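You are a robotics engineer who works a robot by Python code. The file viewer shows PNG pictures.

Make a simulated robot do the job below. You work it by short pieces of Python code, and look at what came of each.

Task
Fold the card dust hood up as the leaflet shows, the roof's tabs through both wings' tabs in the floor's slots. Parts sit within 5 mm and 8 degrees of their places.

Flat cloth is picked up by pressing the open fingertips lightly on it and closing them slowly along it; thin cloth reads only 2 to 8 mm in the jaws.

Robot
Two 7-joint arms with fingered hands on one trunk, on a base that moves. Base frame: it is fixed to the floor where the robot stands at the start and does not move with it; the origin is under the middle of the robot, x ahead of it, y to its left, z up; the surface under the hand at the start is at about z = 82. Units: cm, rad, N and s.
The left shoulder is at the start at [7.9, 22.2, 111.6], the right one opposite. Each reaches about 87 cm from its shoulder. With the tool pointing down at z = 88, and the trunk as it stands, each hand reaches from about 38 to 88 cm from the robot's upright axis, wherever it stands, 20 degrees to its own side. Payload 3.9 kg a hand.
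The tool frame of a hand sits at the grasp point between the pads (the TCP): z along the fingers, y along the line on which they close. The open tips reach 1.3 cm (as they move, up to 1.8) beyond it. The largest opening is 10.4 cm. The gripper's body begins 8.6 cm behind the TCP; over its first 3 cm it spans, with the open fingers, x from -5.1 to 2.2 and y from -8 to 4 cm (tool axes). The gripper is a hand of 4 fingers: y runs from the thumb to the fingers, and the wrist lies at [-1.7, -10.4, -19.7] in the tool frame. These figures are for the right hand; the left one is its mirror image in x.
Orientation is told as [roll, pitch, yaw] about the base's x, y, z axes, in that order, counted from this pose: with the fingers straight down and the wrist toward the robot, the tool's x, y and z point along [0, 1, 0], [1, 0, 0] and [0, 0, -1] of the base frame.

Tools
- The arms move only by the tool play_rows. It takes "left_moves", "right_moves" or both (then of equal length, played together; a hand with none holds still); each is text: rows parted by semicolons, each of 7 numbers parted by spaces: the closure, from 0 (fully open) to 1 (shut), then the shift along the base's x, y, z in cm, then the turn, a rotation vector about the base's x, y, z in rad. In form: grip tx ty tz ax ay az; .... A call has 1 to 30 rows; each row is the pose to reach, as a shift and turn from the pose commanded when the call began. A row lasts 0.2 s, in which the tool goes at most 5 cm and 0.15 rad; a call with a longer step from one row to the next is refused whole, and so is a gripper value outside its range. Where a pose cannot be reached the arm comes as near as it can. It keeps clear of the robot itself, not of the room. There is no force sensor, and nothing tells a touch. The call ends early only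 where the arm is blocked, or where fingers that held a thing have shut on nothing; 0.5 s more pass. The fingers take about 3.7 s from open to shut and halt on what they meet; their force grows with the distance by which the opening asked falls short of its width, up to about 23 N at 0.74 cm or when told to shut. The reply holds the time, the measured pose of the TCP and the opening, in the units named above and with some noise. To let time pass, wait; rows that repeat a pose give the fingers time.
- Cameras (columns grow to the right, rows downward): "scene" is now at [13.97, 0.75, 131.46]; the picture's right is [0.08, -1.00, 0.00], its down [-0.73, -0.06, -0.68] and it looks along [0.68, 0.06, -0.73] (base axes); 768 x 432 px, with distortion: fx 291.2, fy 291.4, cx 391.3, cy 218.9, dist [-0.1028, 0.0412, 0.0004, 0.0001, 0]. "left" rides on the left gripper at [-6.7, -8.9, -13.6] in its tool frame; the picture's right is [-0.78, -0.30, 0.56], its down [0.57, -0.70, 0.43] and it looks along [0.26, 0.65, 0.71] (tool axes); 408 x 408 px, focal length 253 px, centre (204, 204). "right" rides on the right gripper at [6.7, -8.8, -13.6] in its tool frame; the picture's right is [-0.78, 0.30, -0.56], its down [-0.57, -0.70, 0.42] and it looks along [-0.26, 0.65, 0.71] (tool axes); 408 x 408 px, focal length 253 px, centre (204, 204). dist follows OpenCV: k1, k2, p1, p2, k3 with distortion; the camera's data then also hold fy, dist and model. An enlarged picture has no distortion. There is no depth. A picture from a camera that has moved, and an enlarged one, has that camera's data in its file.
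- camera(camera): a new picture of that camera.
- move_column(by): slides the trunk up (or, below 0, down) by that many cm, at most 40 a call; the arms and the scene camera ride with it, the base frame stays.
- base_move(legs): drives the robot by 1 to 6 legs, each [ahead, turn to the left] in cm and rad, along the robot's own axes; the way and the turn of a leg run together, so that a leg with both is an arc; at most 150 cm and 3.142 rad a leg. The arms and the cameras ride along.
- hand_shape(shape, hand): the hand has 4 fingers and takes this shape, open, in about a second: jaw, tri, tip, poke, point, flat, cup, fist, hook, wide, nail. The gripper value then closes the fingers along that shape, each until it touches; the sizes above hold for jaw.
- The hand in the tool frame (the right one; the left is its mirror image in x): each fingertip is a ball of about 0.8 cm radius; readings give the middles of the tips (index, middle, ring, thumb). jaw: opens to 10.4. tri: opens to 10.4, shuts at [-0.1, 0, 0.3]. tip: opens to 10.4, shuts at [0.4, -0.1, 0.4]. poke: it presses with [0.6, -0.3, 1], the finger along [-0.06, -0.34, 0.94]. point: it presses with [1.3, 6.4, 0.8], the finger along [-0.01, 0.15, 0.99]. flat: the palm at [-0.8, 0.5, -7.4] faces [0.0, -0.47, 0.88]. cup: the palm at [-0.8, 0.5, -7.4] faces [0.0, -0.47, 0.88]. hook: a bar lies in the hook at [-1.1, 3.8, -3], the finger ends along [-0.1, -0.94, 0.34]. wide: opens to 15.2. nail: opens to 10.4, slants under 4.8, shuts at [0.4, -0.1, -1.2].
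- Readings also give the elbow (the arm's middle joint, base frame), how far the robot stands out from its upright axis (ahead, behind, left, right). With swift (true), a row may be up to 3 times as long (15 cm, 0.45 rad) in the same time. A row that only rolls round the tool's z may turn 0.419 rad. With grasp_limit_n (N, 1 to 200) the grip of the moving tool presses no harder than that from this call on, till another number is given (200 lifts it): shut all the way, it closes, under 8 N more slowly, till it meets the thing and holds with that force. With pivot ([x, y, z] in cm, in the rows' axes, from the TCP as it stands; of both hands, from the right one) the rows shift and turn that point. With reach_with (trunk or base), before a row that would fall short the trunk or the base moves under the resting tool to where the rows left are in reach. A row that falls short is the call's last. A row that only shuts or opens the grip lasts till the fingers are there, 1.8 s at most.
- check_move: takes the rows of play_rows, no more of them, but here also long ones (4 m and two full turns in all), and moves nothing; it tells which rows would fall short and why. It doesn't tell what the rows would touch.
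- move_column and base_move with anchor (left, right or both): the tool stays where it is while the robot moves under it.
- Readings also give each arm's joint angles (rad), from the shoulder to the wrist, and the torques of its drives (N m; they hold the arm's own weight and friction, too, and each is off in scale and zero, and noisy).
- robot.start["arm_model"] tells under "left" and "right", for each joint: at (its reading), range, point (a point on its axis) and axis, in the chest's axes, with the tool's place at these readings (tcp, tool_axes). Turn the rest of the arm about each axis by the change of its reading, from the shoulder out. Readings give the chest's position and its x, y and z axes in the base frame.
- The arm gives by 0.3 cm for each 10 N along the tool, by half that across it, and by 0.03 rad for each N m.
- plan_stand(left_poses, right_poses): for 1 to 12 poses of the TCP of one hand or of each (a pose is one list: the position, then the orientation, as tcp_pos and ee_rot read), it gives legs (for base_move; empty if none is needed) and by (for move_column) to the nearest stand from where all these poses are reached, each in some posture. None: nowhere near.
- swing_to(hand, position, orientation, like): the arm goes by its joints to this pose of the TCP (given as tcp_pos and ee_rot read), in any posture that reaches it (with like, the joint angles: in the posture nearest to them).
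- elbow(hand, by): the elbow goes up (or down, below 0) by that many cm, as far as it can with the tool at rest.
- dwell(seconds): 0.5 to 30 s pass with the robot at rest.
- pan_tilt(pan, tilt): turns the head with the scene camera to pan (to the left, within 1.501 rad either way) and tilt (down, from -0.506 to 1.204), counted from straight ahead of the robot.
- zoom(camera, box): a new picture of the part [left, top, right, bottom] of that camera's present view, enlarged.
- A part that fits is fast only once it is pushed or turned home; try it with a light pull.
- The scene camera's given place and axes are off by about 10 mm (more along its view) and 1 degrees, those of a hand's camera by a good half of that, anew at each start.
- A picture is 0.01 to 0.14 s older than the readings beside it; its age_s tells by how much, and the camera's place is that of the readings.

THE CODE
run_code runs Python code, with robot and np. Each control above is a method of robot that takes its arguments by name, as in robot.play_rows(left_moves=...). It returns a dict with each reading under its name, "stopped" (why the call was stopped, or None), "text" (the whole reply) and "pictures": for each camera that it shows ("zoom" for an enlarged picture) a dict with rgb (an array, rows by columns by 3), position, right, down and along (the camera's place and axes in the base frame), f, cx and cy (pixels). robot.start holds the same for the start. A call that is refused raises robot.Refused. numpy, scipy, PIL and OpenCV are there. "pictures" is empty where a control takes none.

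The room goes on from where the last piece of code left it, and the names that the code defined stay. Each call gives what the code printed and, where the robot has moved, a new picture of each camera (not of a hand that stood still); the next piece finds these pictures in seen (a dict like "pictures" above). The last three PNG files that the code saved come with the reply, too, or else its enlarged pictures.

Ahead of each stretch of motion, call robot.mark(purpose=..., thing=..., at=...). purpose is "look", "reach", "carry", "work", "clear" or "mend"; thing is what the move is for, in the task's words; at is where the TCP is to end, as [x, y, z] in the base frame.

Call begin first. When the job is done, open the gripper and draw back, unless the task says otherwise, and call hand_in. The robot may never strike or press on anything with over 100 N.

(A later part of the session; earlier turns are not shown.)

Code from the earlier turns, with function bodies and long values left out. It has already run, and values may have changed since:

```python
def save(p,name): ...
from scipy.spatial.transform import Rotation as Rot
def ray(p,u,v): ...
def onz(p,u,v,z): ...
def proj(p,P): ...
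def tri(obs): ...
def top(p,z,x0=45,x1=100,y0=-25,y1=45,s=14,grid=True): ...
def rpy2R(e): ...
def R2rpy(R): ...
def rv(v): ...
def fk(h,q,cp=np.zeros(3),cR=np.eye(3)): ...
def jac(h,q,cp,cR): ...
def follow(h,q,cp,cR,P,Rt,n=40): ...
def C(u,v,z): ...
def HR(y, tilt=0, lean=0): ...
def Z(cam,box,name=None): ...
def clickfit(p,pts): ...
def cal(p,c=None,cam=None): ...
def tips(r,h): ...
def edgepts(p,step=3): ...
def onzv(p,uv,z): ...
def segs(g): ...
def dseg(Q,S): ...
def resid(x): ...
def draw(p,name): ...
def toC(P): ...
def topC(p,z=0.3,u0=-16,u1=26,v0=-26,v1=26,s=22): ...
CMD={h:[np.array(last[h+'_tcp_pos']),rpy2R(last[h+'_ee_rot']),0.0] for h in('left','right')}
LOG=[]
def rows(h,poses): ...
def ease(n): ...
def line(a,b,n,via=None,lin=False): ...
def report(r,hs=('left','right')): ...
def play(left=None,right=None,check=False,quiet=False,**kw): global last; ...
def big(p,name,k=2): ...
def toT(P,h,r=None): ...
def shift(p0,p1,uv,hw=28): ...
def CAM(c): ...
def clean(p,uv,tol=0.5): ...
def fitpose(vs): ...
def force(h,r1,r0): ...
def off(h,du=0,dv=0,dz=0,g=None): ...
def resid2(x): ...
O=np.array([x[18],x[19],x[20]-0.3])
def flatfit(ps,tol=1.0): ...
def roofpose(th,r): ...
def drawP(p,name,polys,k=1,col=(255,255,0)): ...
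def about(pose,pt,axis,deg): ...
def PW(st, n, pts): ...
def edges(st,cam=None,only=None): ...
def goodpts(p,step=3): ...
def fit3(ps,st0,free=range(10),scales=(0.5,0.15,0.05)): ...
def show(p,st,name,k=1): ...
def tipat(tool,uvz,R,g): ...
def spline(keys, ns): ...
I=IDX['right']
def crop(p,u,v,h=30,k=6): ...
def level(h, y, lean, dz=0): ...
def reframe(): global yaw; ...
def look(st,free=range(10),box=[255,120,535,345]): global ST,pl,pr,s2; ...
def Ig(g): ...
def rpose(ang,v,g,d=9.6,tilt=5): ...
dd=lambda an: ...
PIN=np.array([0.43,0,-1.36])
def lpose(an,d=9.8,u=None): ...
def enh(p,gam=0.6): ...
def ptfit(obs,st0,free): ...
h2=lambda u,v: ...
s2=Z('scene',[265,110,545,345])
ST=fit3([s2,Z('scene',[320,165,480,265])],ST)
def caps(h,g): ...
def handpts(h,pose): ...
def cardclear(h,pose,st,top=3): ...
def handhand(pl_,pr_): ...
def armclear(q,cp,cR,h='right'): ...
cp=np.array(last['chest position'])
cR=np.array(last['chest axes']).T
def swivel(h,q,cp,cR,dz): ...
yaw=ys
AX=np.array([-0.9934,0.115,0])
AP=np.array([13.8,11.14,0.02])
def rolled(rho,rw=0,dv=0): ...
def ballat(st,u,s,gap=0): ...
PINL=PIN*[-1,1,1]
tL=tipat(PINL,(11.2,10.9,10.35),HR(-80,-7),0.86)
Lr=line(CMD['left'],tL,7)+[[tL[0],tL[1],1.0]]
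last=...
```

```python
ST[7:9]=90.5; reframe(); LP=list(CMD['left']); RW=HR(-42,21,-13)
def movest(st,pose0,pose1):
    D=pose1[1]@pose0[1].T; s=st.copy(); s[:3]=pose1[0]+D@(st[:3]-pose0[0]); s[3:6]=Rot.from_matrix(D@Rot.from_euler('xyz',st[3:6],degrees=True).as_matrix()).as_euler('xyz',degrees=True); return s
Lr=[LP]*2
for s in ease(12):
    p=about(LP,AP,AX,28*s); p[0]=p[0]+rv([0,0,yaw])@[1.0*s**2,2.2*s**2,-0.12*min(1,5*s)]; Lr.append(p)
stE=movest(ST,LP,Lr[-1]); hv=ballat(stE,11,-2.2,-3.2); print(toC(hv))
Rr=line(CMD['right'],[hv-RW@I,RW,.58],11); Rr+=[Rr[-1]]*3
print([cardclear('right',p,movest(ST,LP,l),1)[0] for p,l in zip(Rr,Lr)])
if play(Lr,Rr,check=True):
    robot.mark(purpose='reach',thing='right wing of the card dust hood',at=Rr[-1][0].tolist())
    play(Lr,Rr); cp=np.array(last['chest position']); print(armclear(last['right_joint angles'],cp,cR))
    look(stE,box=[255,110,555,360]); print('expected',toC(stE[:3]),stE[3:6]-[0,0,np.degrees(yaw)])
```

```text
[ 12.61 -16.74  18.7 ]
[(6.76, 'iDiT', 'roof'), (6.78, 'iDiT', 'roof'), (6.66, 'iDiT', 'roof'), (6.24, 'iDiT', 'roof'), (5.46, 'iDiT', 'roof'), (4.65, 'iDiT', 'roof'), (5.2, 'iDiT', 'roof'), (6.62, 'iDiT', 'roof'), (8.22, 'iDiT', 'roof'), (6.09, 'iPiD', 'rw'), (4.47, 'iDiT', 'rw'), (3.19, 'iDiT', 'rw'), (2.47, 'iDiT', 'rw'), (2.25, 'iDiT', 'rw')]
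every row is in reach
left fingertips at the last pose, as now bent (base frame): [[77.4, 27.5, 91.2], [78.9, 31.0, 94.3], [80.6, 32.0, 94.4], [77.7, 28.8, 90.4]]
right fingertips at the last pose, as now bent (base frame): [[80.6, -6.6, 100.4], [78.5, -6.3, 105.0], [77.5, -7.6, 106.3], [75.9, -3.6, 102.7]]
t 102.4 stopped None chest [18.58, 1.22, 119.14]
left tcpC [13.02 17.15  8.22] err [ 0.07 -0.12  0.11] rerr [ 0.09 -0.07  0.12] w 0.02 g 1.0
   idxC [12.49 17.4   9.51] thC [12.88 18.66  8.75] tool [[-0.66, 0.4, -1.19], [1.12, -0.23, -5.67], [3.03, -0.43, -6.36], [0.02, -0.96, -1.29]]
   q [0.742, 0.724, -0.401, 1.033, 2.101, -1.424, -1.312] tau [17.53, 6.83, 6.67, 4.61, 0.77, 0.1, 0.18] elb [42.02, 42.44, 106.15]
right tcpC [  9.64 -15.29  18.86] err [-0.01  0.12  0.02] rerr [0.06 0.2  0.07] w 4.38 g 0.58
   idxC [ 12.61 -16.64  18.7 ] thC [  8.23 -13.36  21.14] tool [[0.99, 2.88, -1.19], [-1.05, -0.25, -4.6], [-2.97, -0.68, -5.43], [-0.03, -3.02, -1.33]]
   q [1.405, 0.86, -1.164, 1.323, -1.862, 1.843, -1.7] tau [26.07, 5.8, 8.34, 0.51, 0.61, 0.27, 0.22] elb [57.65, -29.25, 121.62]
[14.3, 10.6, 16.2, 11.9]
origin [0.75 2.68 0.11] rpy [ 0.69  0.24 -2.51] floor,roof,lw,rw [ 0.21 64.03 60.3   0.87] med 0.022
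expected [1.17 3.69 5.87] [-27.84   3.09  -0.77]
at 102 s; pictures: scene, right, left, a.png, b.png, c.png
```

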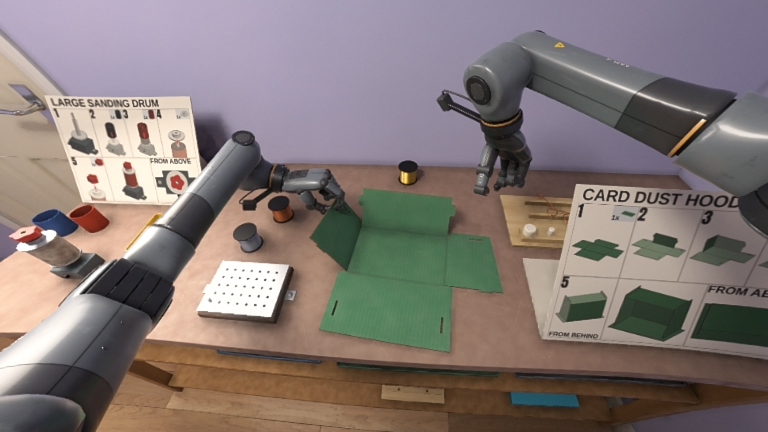

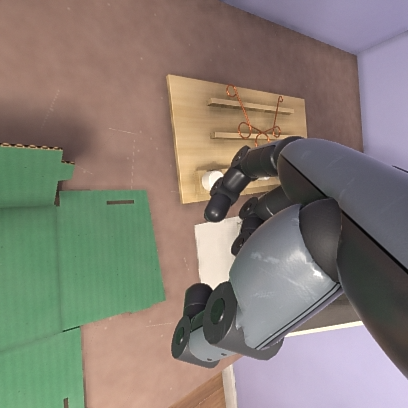

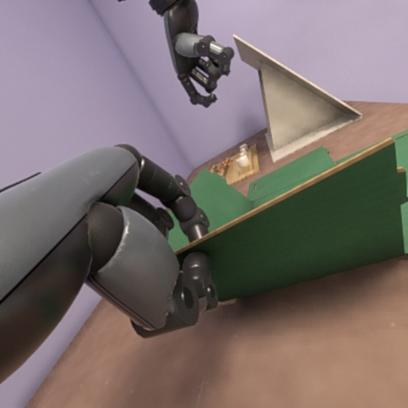

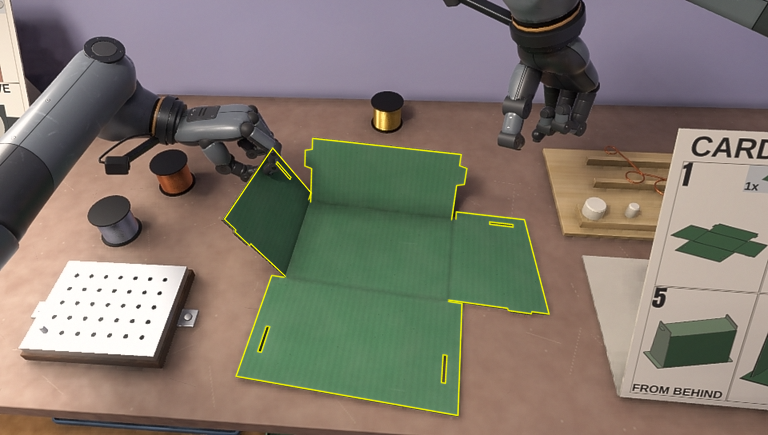

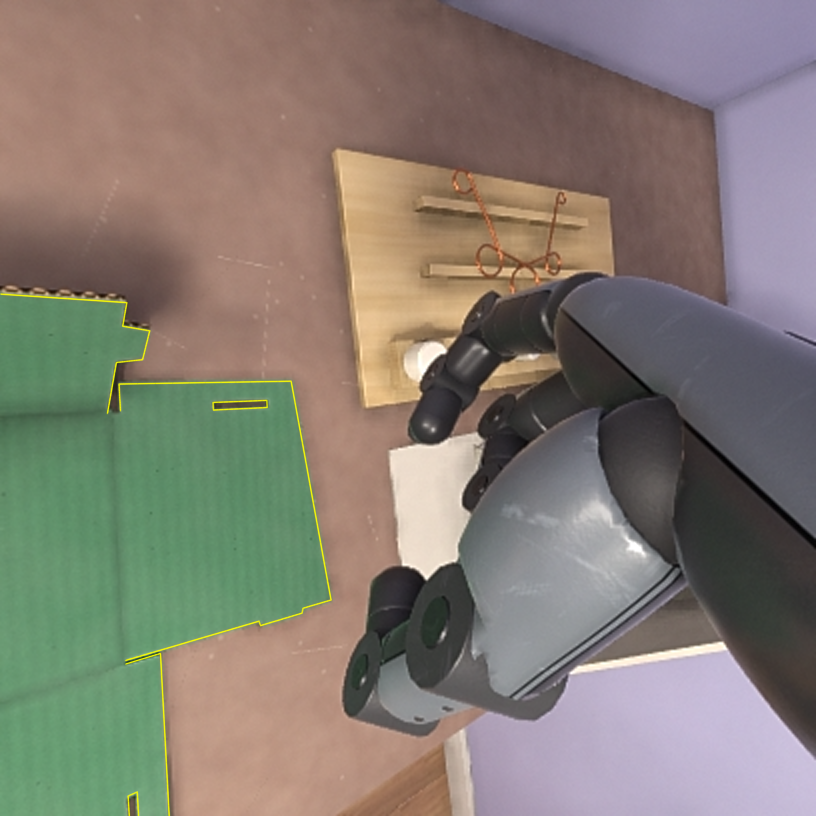

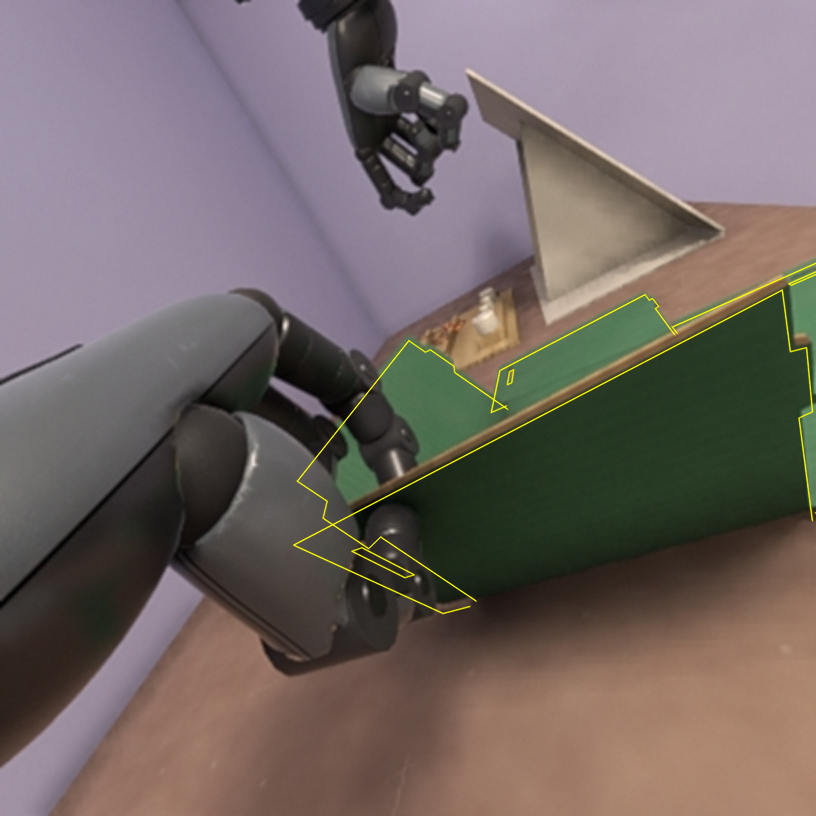

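```python
ST[2]=O[2]+0.05; ST[3:5]=0; ST[6]=0; ST[9]=0; reframe(); report(last,('left',))
def rpin(th,d=9.5,v=-3.2,g=1.0,tilt=None):
    t=np.radians(th); return tipat(PIN,(13.82+d*np.cos(t),v,.2+d*np.sin(t)),HR(-10,(90-th)*0.9 if tilt is None else tilt),g)
Rr=spline([CMD['right'],rpin(63.5,12.6,g=0.72),rpin(63.5,9.5,g=0.78)],[11,5])
print([cardclear('right',p,ST,1)[0] for p in Rr[8:]],handhand(CMD['left'],Rr[-1]))
if play(right=Rr,check=True):
    robot.mark(purpose='mend',thing='roof of the card dust hood',at=Rr[-1][0].tolist())
    play(right=Rr+[[Rr[-1][0],Rr[-1][1],1.0]],grasp_limit_n=20); print(armclear(last['right_joint angles'],cp,cR))
    look(ST,[0,1,5,7,8],box=[255,110,555,360])
```

```text
t 102.4 stopped None chest [18.58, 1.22, 119.14]
left tcpC [11.62 14.99  8.22] err [ 0.07 -0.12  0.11] rerr [ 0.09 -0.07  0.12] w 0.02 g 1.0
   idxC [11.08 15.22  9.51] thC [11.42 16.5   8.75] tool [[-0.66, 0.4, -1.19], [1.12, -0.23, -5.67], [3.03, -0.43, -6.36], [0.02, -0.96, -1.29]]
   q [0.742, 0.724, -0.401, 1.033, 2.101, -1.424, -1.312] tau [17.53, 6.83, 6.67, 4.61, 0.77, 0.1, 0.18] elb [42.02, 42.44, 106.15]
[(2.78, 'iDiT', 'roof'), (2.62, 'iDiT', 'roof'), (2.05, 'tTtD', 'roof'), (1.39, 'tTtD', 'roof'), (0.89, 'tTtD', 'roof'), (0.74, 'mPmD', 'roof'), (0.15, 'mPmD', 'roof'), (-0.08, 'mPmD', 'roof')] (12.1, 'iMiP', 'KK')
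every row is in reach
right fingertips at the last pose, as now bent (base frame): [[88.0, 9.6, 89.1], [86.1, 7.7, 93.5], [85.8, 5.8, 94.3], [82.5, 9.3, 91.5]]
t 107.4 stopped None chest [18.6, 1.22, 119.14]
right tcpC [17.61 -3.57  7.33] err [ 0.17 -0.04 -0.13] rerr [ 0.25  0.3  -0.1 ] w 0.24 g 1.0
   idxC [18.54 -2.9   8.45] thC [17.29 -3.37  9.13] tool [[0.83, 0.27, -1.35], [-1.06, -0.25, -4.87], [-3.0, -0.68, -5.73], [0.15, -1.06, -1.5]]
   q [1.361, 0.372, -1.175, 0.691, -1.913, 1.33, -2.285] tau [29.63, 5.29, 5.93, 2.36, 0.96, -0.04, 0.19] elb [59.04, -16.1, 115.99]
[8.5, 4.7, 19.0, 21.0]
origin [ 0.13 -0.09  0.05] rpy [ 0.    0.   -0.11] floor,roof,lw,rw [ 0.   63.72 61.66  0.  ] med 0.034
at 107 s; pictures: scene, right, a.png, b.png, c.png
```

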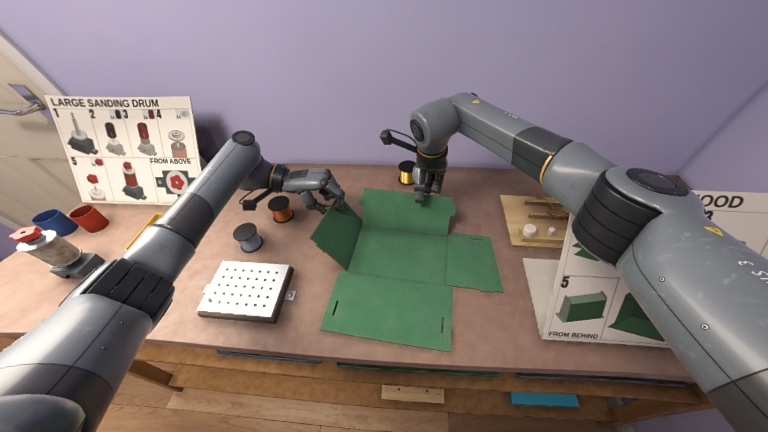

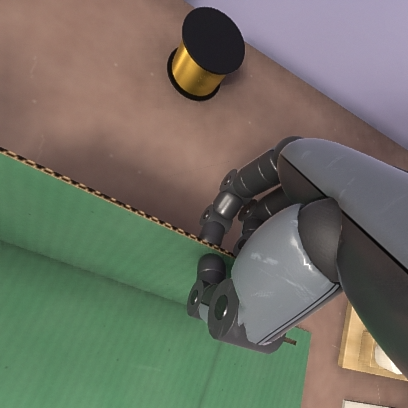

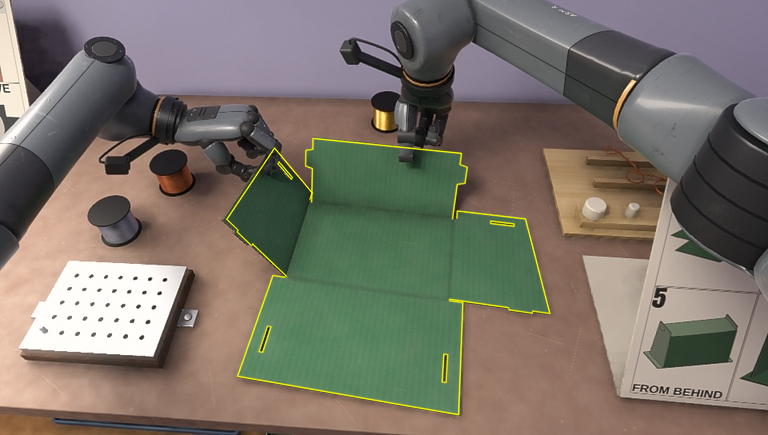

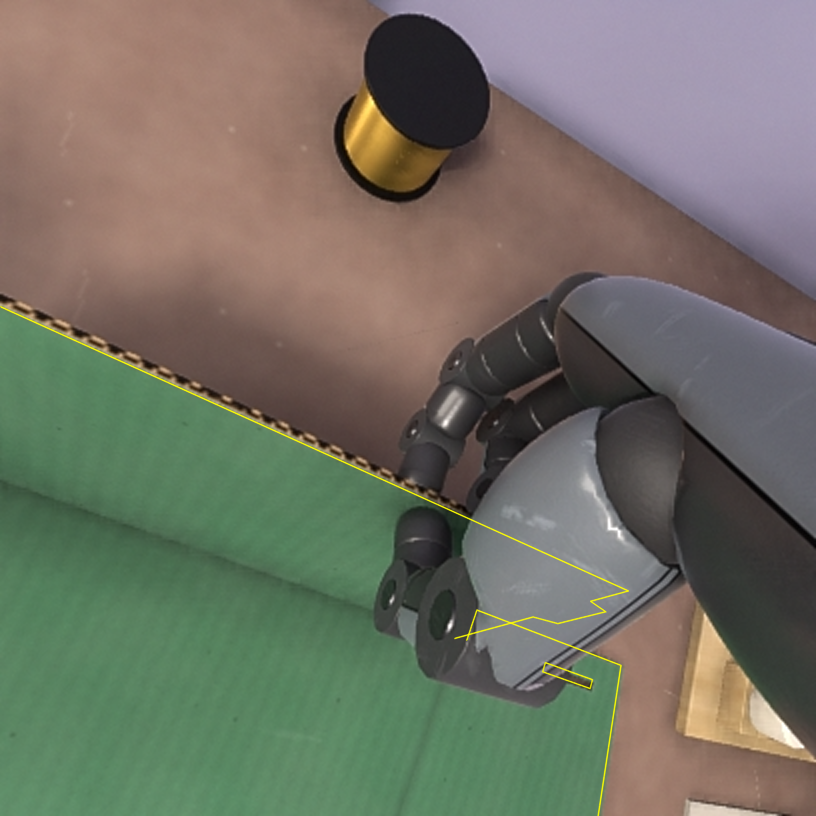

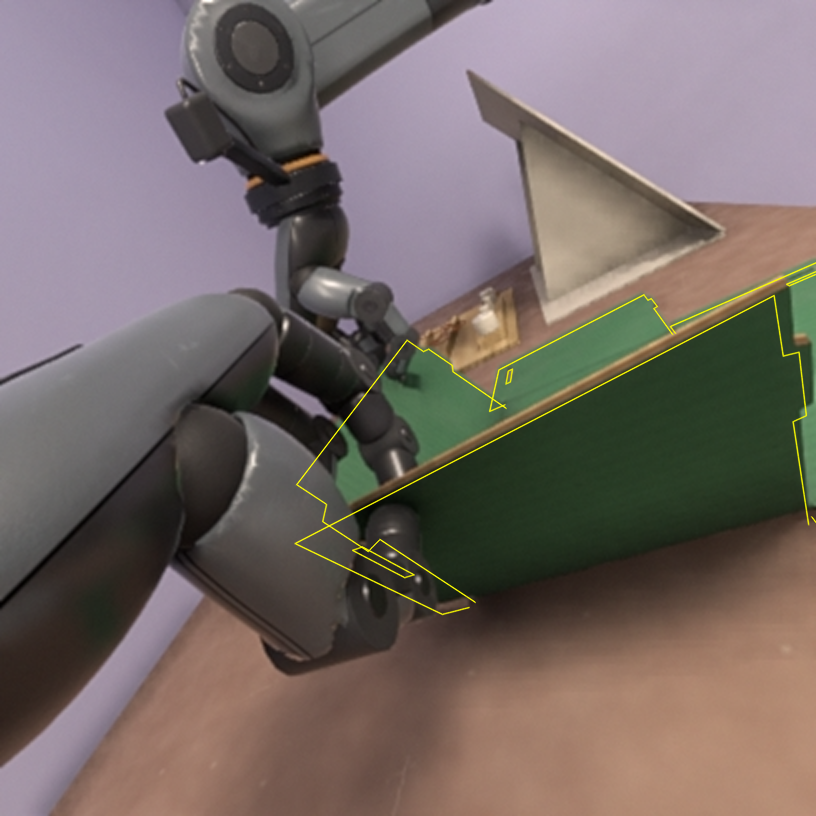

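```python
reframe(); RP=list(CMD['right']); LP=list(CMD['left'])
def pinC(h): T=toC(tips(last,h)); return (T[0]+T[3])/2
pr0=pinC('right'); pl0=pinC('left'); ar=np.degrees(np.arctan2(pr0[2]-.2,pr0[0]-13.82)); al=np.degrees(np.arctan2(pl0[2]-.2,pl0[1]-11)); print(ar,al)
Rr=[];Lr=[]
for s in ease(9):
    p=about(RP,(13.82,0,.2),(0,-1,0),(90-ar)*s); p[0][2]-=0.45*s*s; Rr.append(p)
    Lr.append(about(LP,(0,11,.2),(1,0,0),(77-al)*s))
robot.mark(purpose='mend',thing='left wing of the card dust hood',at=Lr[-1][0].tolist())
play(Lr,Rr); print(pinC('right'),pinC('left'))
def zbox(P,w=56):
    uv=proj(cal(CAM('scene')),P)[0]; return [uv[0]-w/2,uv[1]-w*.28,uv[0]+w/2,uv[1]+w*.28]
def slook(st,free=range(10),extra=[]):
    global ST,s2
    s2=Z('scene',zbox(C(0,0,2),330)); sa=Z('scene',zbox(C(10,0,4),190)); ST=fit3([s2,sa]+extra,st,free); show(s2,ST,'b.png')
a=Z('scene',zbox(C(13.8,11,6),70)); st=ST.copy(); st[7:9]=90,77; slook(st,extra=[a]); big(enh(a),'a.png',2)
```

```text
65.18130917829767 60.95317558515254
t 110.4 stopped None chest [18.59, 1.25, 119.32]
left tcpC [11.36 12.87  9.09] err [-0.04 -0.    0.12] rerr [-0.19 -0.26 -0.04] w 0.02 g 1.0
   idxC [10.82 12.73 10.39] thC [11.15 14.17 10.  ] tool [[-0.66, 0.4, -1.19], [1.12, -0.23, -5.67], [3.03, -0.43, -6.36], [0.02, -0.96, -1.29]]
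   q [0.77, 0.815, -0.557, 1.325, 1.918, -1.269, -1.082] tau [18.89, 6.37, 8.96, 4.0, 0.64, 0.67, 0.27] elb [41.47, 43.93, 107.52]
right tcpC [14.04 -3.35  8.48] err [0.09 0.06 0.67] rerr [ 0.24  0.15 -0.06] w 0.0 g 1.0
   idxC [14.43 -2.81  9.78] thC [12.92 -3.28  9.83] tool [[0.69, 0.31, -1.25], [-1.1, -0.21, -5.68], [-2.98, -0.59, -6.48], [-0.01, -1.11, -1.37]]
   q [1.337, 0.649, -1.311, 1.419, -2.302, 1.239, -1.686] tau [19.22, 4.34, 4.72, 1.35, 0.64, 0.61, -0.15] elb [58.88, -24.25, 117.17]
[13.67 -3.05  9.81] [10.99 13.45 10.2 ]
origin [-0.36  0.1   0.14] rpy [ 0.46  0.38 -0.28] floor,roof,lw,rw [ 0.2  87.45 76.78  0.9 ] med 0.019
at 110 s; pictures: scene, right, left, b.png, a.png
```

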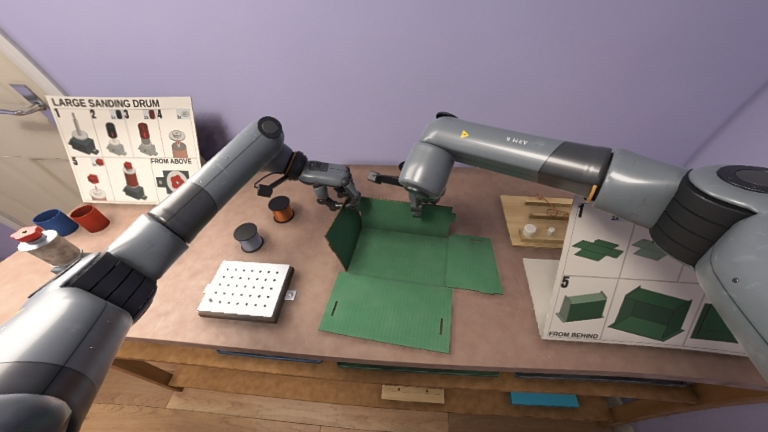

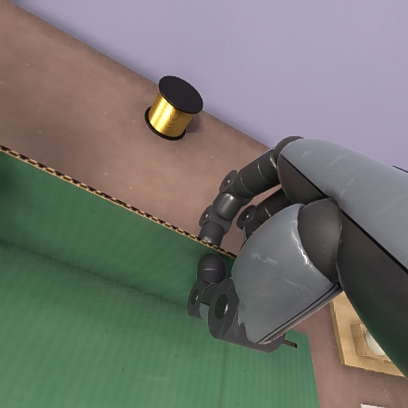

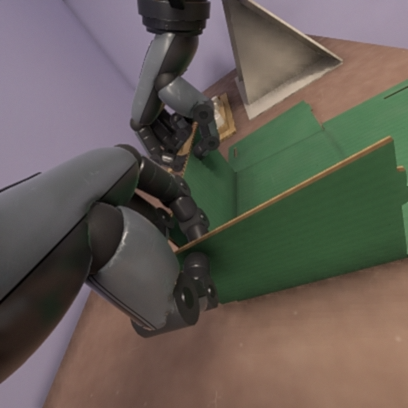

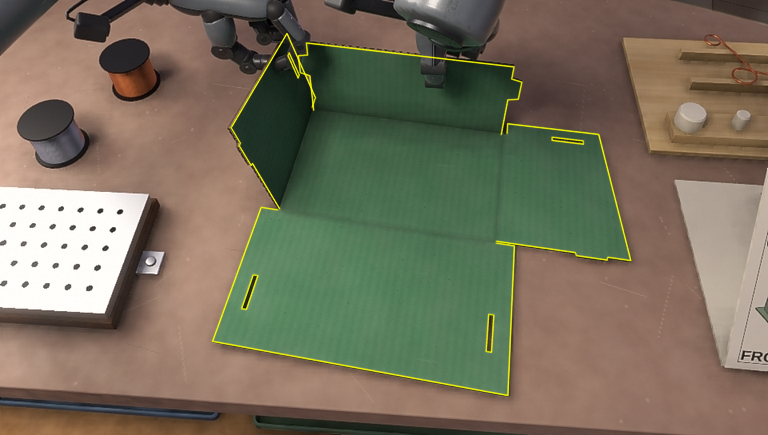

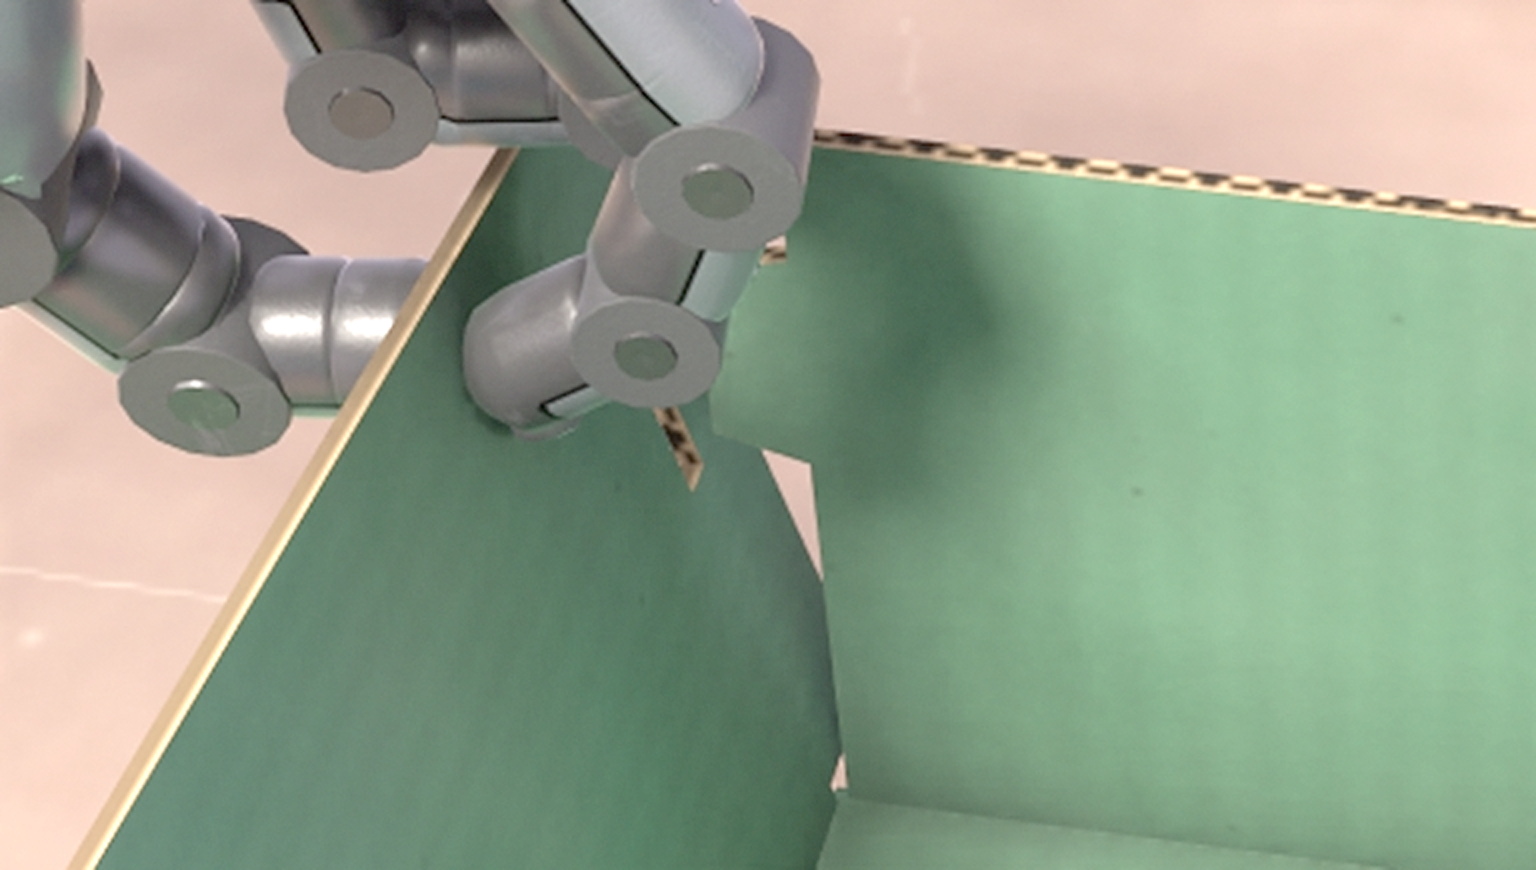

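```python
obs=[(a,'roof',(22.32,10.8,.3),h2(788,263)),(a,'roof',(19.58,11.86,.3),h2(715,433)),(a,'roof',(19.3,10.8,.3),h2(811,463)),(a,'lw',(14.07,16.34,.3),h2(703,461)),(a,'lw',(13.61,16.34,.3),h2(695,491)),(a,'lw',(13.8,11.42,.3),h2(804,765))][:5]
s=ptfit(obs,ST,[0,1,7,8])
d=-(90.2-0.5*(ST[7]+np.clip(s[7],86,89)))*0.168; print(d)
LP=list(CMD['left'])
Lr=[about(LP,(0,11.1,.2),(1,0,0),8*s_) for s_ in ease(7)**1.5]
robot.mark(purpose='mend',thing='left wing of the card dust hood',at=Lr[-1][0].tolist())
play(Lr,line(CMD['right'],off('right',du=d),2)); print(force('left',LOG[-1][0],LOG[-2][0]))
a=Z('scene',zbox(C(13.8,11,6),70)); st=ST.copy(); st[7:9]=90,85; slook(st,extra=[a]); big(enh(a),'a.png',2)
```

```text
origin [-0.4   0.09  0.14] [ 0.46  0.38  1.72  0.2  87.   76.87  0.9 ] res [ 0.1 -1.5  0.6  1.3 -0.6  1.1  0.7 -0.1 -0.7 -0.7]
-0.5000972840573594
t 112.3 stopped None chest [18.6, 1.22, 119.32]
left tcpC [11.29 11.51  9.12] err [-0.11 -0.12 -0.01] rerr [ 0.2  -0.22 -0.13] w 0.02 g 1.0
   idxC [10.74 11.19 10.39] thC [11.08 12.66 10.22] tool [[-0.66, 0.4, -1.19], [1.12, -0.23, -5.67], [3.03, -0.43, -6.36], [0.02, -0.96, -1.29]]
   q [0.81, 0.836, -0.639, 1.428, 1.789, -1.234, -0.953] tau [19.15, 5.66, 9.49, 4.01, 0.28, 1.04, 0.32] elb [41.99, 44.04, 108.47]
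right tcpC [13.51 -3.23  8.44] err [0.06 0.18 0.63] rerr [ 0.33 -0.03 -0.05] w 0.01 g 1.0
   idxC [13.9  -2.69  9.74] thC [12.39 -3.17  9.79] tool [[0.69, 0.31, -1.25], [-1.1, -0.21, -5.68], [-3.0, -0.46, -6.47], [-0.01, -1.11, -1.37]]
   q [1.337, 0.656, -1.314, 1.443, -2.309, 1.248, -1.672] tau [18.63, 3.94, 5.26, 1.53, 1.14, 0.38, -0.1] elb [58.76, -24.37, 117.73]
[ 2.11 -0.46 -0.51]
origin [-0.4   0.04  0.21] rpy [ 0.46  0.51 -0.15] floor,roof,lw,rw [ 0.14 90.89 84.78  0.71] med 0.019
at 112 s; pictures: scene, right, left, b.png, a.png
```

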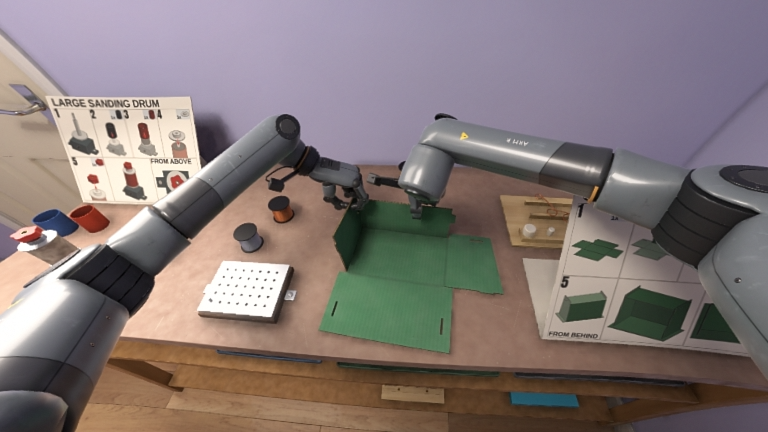

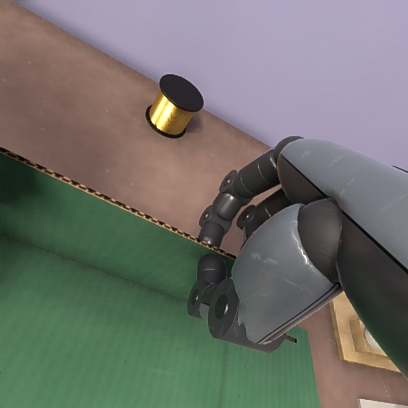

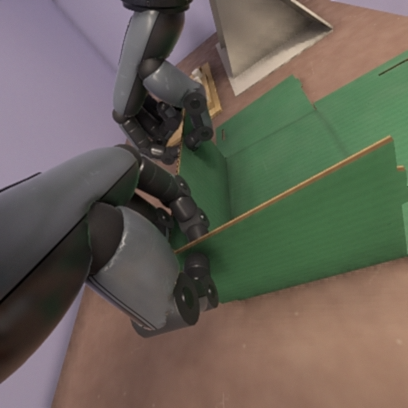

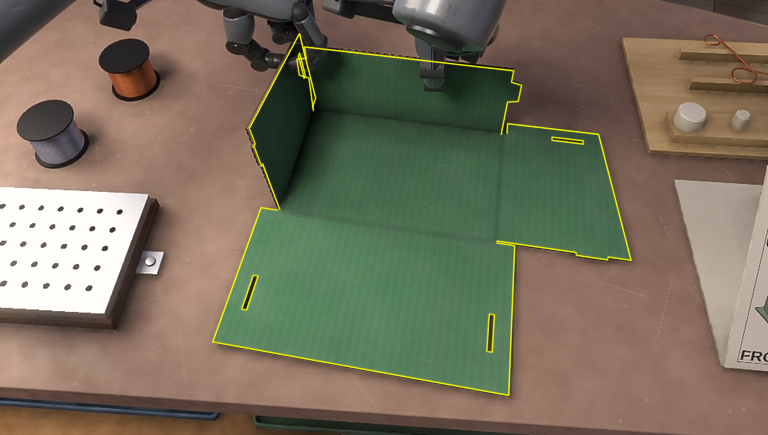

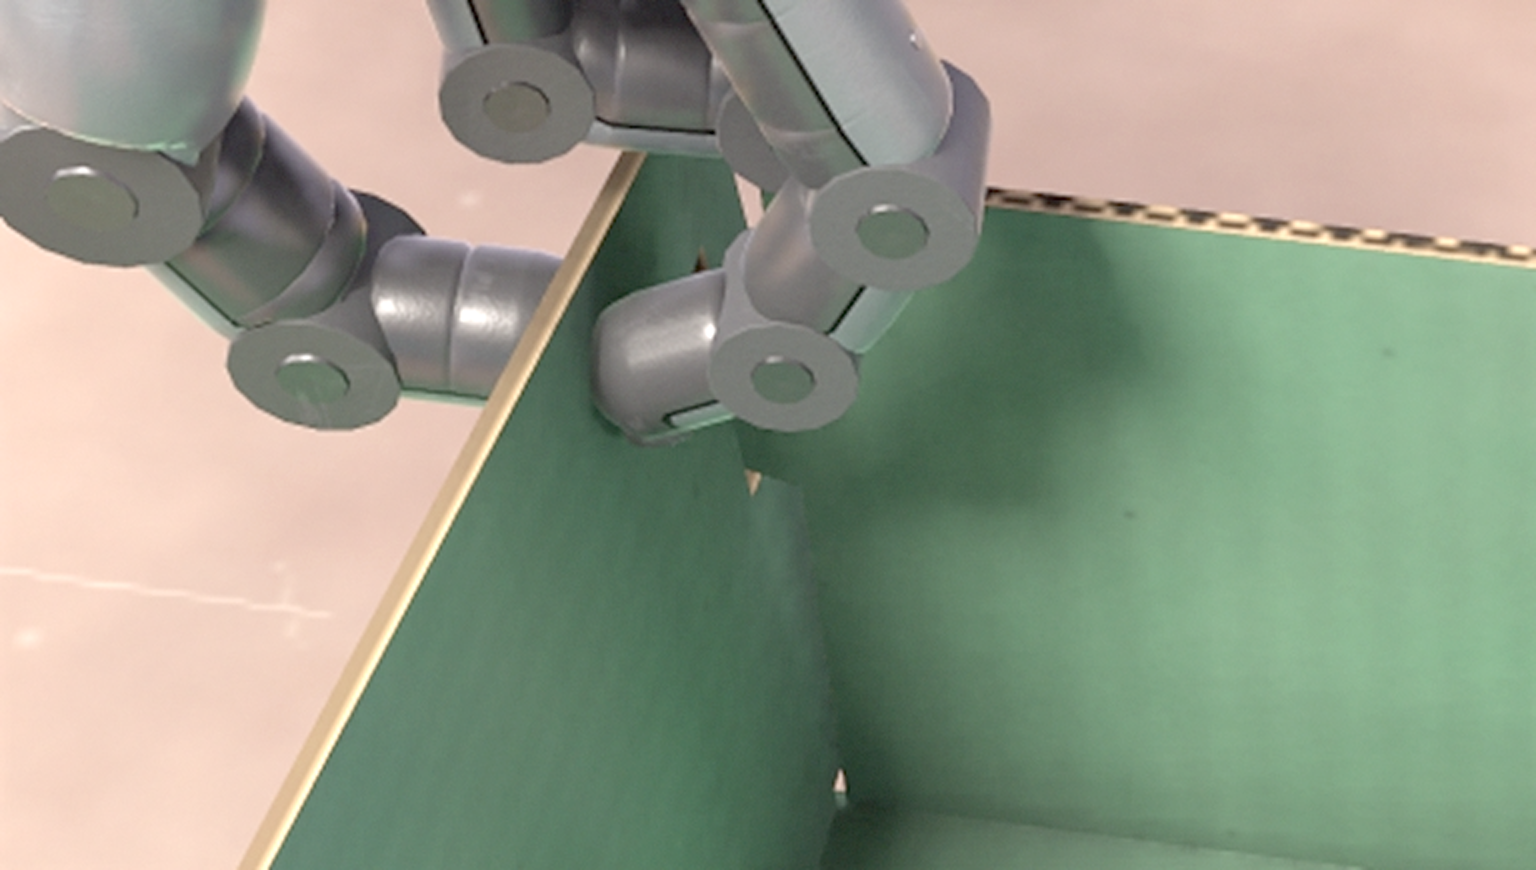

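```python
tl=about(off('left',dv=-1.85,dz=0.03),(11,10,10.3),(1,0,0),3); tr=off('right',dv=0.25); print(handhand(tl,tr))
robot.mark(purpose='work',thing='left wing of the card dust hood',at=tl[0].tolist())
play(line(CMD['left'],tl,6),line(CMD['right'],tr,6)); print(force('left',LOG[-1][0],LOG[-2][0]),force('right',LOG[-1][0],LOG[-2][0]))
a=Z('scene',zbox(C(13.8,11,6),70)); st=ST.copy(); st[7:9]=90,91; slook(st,extra=[a]); big(enh(a),'a.png',2)
```

```text
(5.8, 'iMiP', 'KK')
t 113.9 stopped None chest [18.55, 1.26, 119.32]
left tcpC [11.23 10.06  9.14] err [-0.17  0.22 -0.01] rerr [ 0.31 -0.13 -0.03] w 0.02 g 1.0
   idxC [10.6   9.83 10.32] thC [10.91 11.33 10.09] tool [[-0.7, 0.22, -1.14], [1.12, -0.23, -5.67], [3.03, -0.43, -6.36], [-0.03, -1.18, -1.11]]
   q [0.834, 0.824, -0.679, 1.464, 1.724, -1.218, -0.881] tau [20.05, -0.04, 9.63, 7.75, 1.99, 2.25, 0.48] elb [42.68, 43.49, 109.09]
right tcpC [13.52 -3.49  8.27] err [ 0.06 -0.33  0.46] rerr [-0.02 -0.04 -0.35] w 0.02 g 1.0
   idxC [13.9  -2.95  9.57] thC [12.47 -3.52  9.68] tool [[0.69, 0.31, -1.25], [-1.11, -0.2, -5.77], [-3.0, -0.46, -6.47], [-0.1, -1.01, -1.44]]
   q [1.335, 0.656, -1.316, 1.44, -2.309, 1.25, -1.67] tau [20.99, -0.66, 6.56, 4.43, 2.49, -0.95, 0.18] elb [58.86, -24.41, 117.34]
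[  1.69 -10.29  -0.24] [-3.67  6.64  2.06]
origin [-0.48 -0.42  0.38] rpy [0.14 1.44 0.42] floor,roof,lw,rw [ 0.24 91.08 90.72  1.48] med 0.02
at 114 s; pictures: scene, left, b.png, a.png
```

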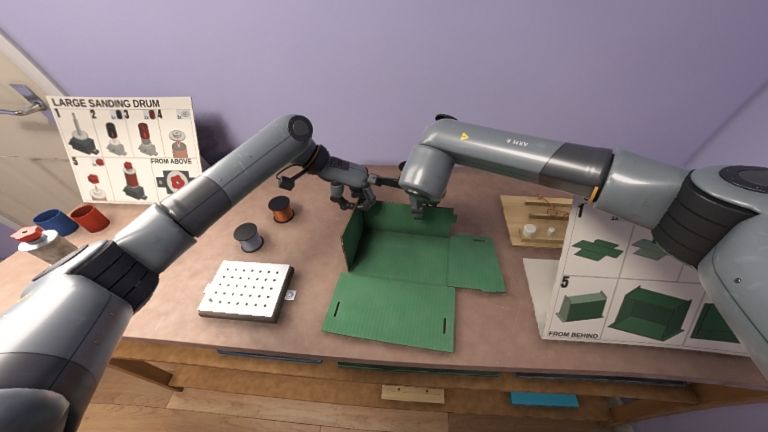

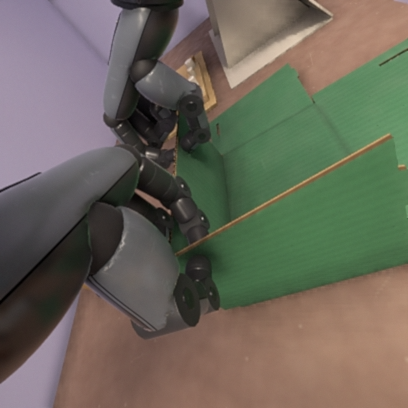

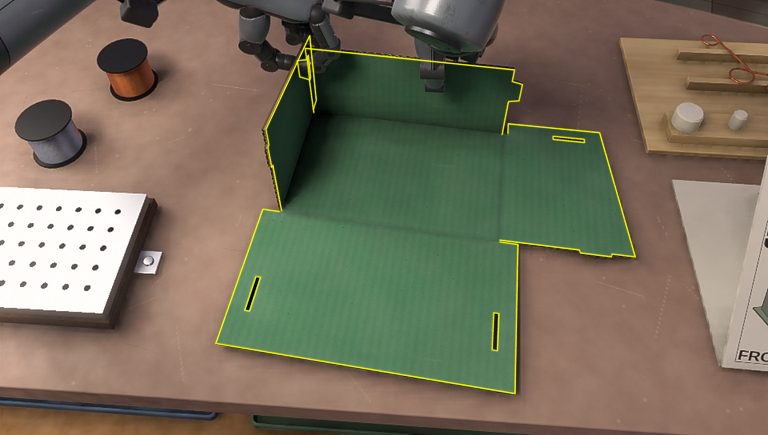

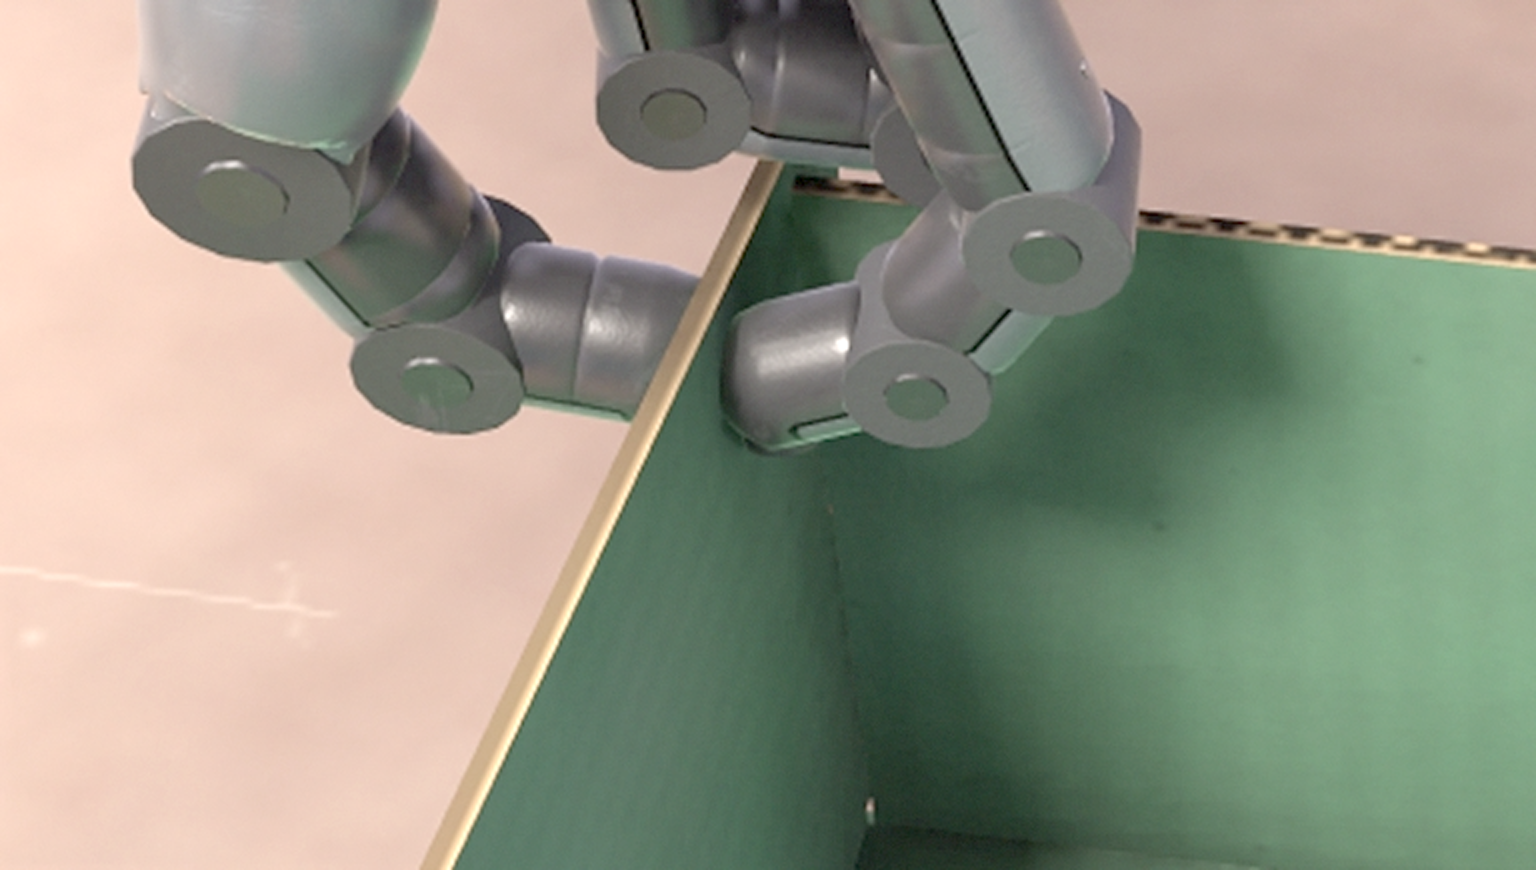

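```python
tr=off('right',dv=-0.6,dz=0.5); tl=off('left',dv=0.35,du=-0.12)
robot.mark(purpose='clear',thing='roof of the card dust hood',at=tr[0].tolist())
play(line(CMD['left'],tl,3)+[tl],line(CMD['right'],tr,3)+[[tr[0],tr[1],0.7]],quiet=True)
play([off('left',g=0.78)],quiet=True); report(last)
a=Z('scene',zbox(C(13.8,11,6),70)); slook(ST,extra=[a]); big(enh(a),'a.png',2)
```

```text
t 118.3 stopped None chest [18.59, 1.21, 119.32]
left tcpC [11.09  9.98  9.29] err [-0.19 -0.21  0.14] rerr [-0.   -0.1  -0.05] w 2.27 g 0.78
   idxC [10.69  8.15 10.75] thC [10.55 12.11 10.28] tool [[-0.88, 1.86, -1.2], [1.11, -0.43, -4.58], [3.02, -0.72, -5.49], [-0.05, -2.05, -1.27]]
   q [0.829, 0.827, -0.672, 1.471, 1.731, -1.22, -0.883] tau [16.5, 6.26, 8.82, 3.98, 0.02, 0.6, 0.16] elb [42.61, 43.73, 108.49]
right tcpC [13.5  -3.56  8.5 ] err [0.05 0.2  0.19] rerr [ 0.03 -0.11  0.11] w 3.17 g 0.7
   idxC [15.75 -3.12  9.86] thC [11.04 -3.26  9.72] tool [[0.88, 2.17, -1.27], [-1.06, -0.39, -4.63], [-3.01, -0.71, -5.36], [0.01, -2.46, -1.26]]
   q [1.339, 0.667, -1.316, 1.454, -2.306, 1.25, -1.676] tau [21.87, 5.15, 7.43, 0.19, 0.13, 0.27, 0.09] elb [58.66, -24.55, 117.56]
origin [-0.06 -1.88  1.09] rpy [-0.03  4.21  5.23] floor,roof,lw,rw [ 0.23 91.08 88.9   0.97] med 0.02
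at 118 s; pictures: scene, right, left, b.png, a.png
```

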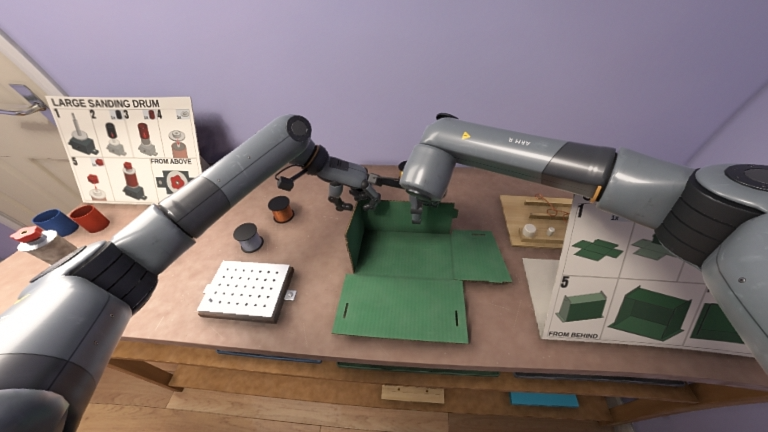

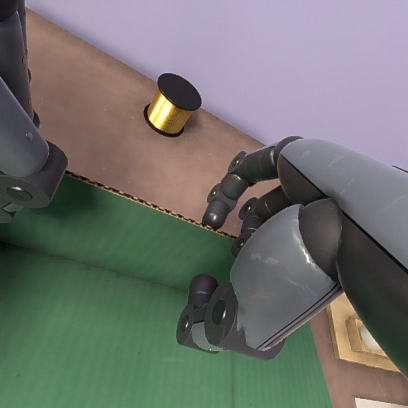

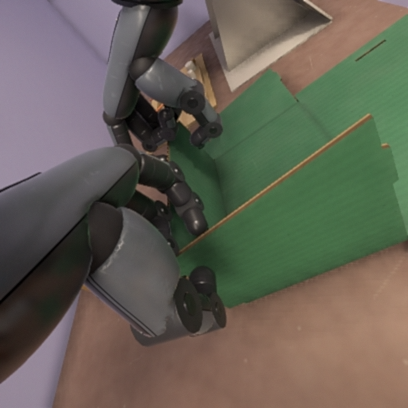

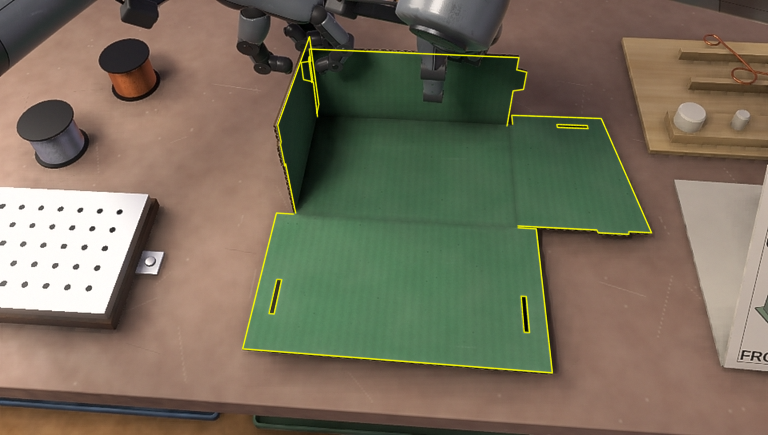

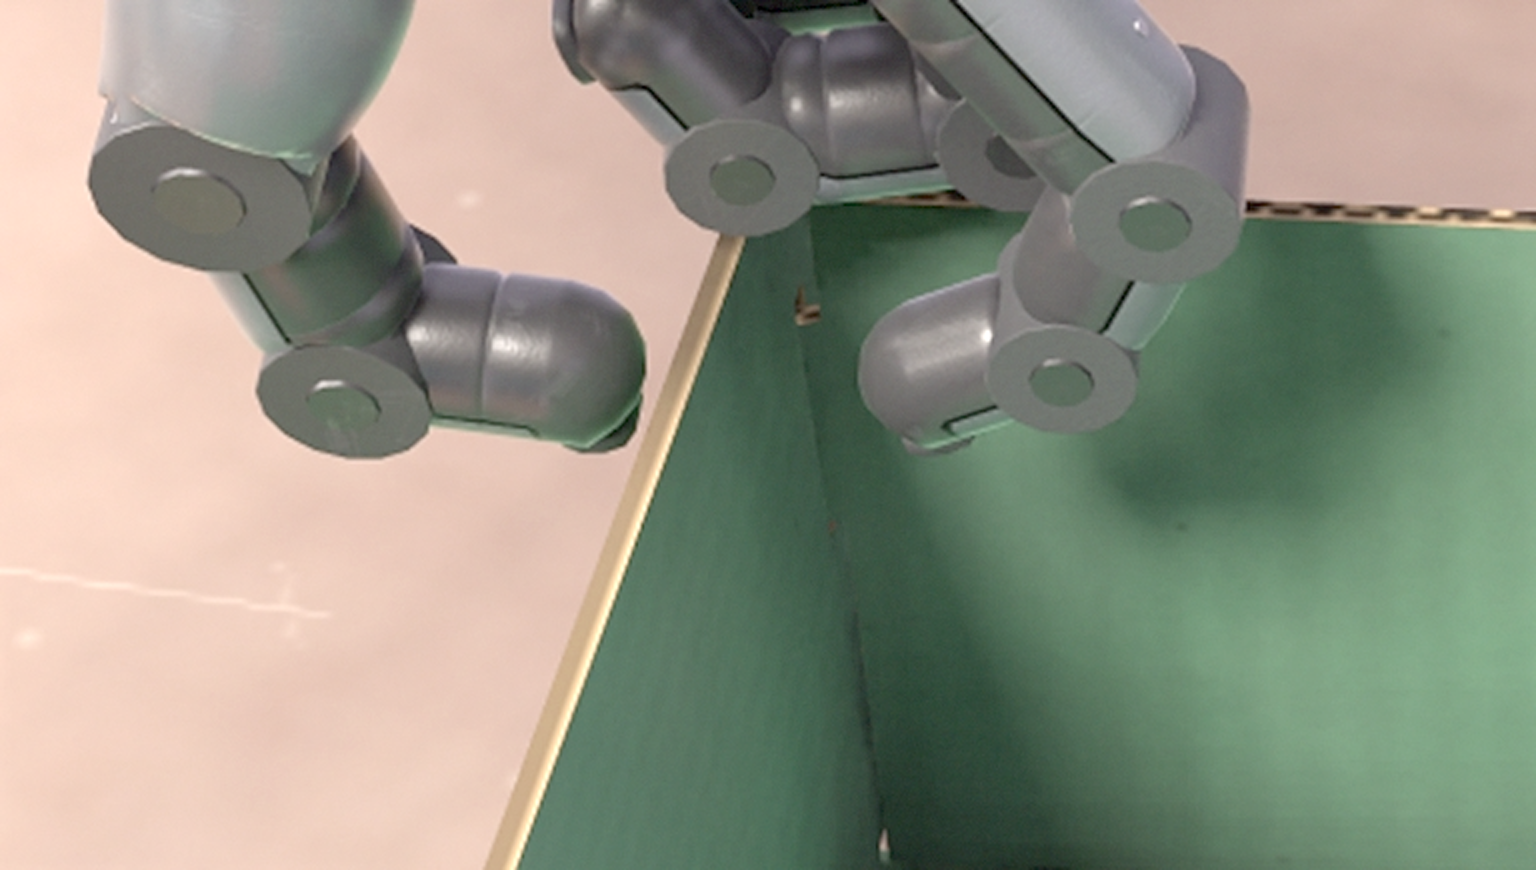

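```python
tr=off('right',dv=-4,dz=5,g=0.58); tl=off('left',dz=0.6)
robot.mark(purpose='clear',thing='roof of the card dust hood',at=tr[0].tolist())
play(line(CMD['left'],tl,7),line(CMD['right'],tr,7,via=CMD['right'][0]+[0,0,4.5]))
st=ST.copy(); st[2]=O[2]+.05; st[3:5]=0
a=Z('scene',zbox(C(13.8,11,6),70)); slook(st,extra=[a]); big(enh(a),'a.png',2)
```

```text
t 120.2 stopped None chest [18.76, 1.21, 119.34]
left tcpC [11.28 10.06  9.74] err [-0.   -0.13 -0.01] rerr [-0.   -0.1  -0.05] w 2.27 g 0.78
   idxC [10.87  8.22 11.2 ] thC [10.72 12.34 10.81] tool [[-0.88, 1.86, -1.2], [1.11, -0.43, -4.58], [3.02, -0.72, -5.49], [-0.03, -2.19, -1.37]]
   q [0.834, 0.831, -0.668, 1.473, 1.733, -1.227, -0.876] tau [17.03, 5.99, 8.76, 3.51, 0.03, 0.52, 0.17] elb [42.98, 43.63, 109.13]
right tcpC [13.62 -7.74 13.17] err [ 0.16  0.02 -0.14] rerr [ 0.08  0.23 -0.06] w 4.3 g 0.58
   idxC [16.51 -7.25 14.42] thC [10.68 -7.36 14.4 ] tool [[1.02, 2.79, -1.16], [-1.12, -0.25, -4.51], [-3.01, -0.71, -5.36], [0.0, -2.95, -1.26]]
   q [1.367, 0.834, -1.274, 1.578, -2.215, 1.276, -1.737] tau [25.33, 4.6, 9.29, 0.84, 0.01, 0.03, 0.17] elb [58.0, -28.65, 120.22]
origin [-0.07 -1.85  0.04] rpy [0.14 0.08 5.22] floor,roof,lw,rw [ 0.35 90.94 88.93  0.43] med 0.018
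at 120 s; pictures: scene, right, left, b.png, a.png
```

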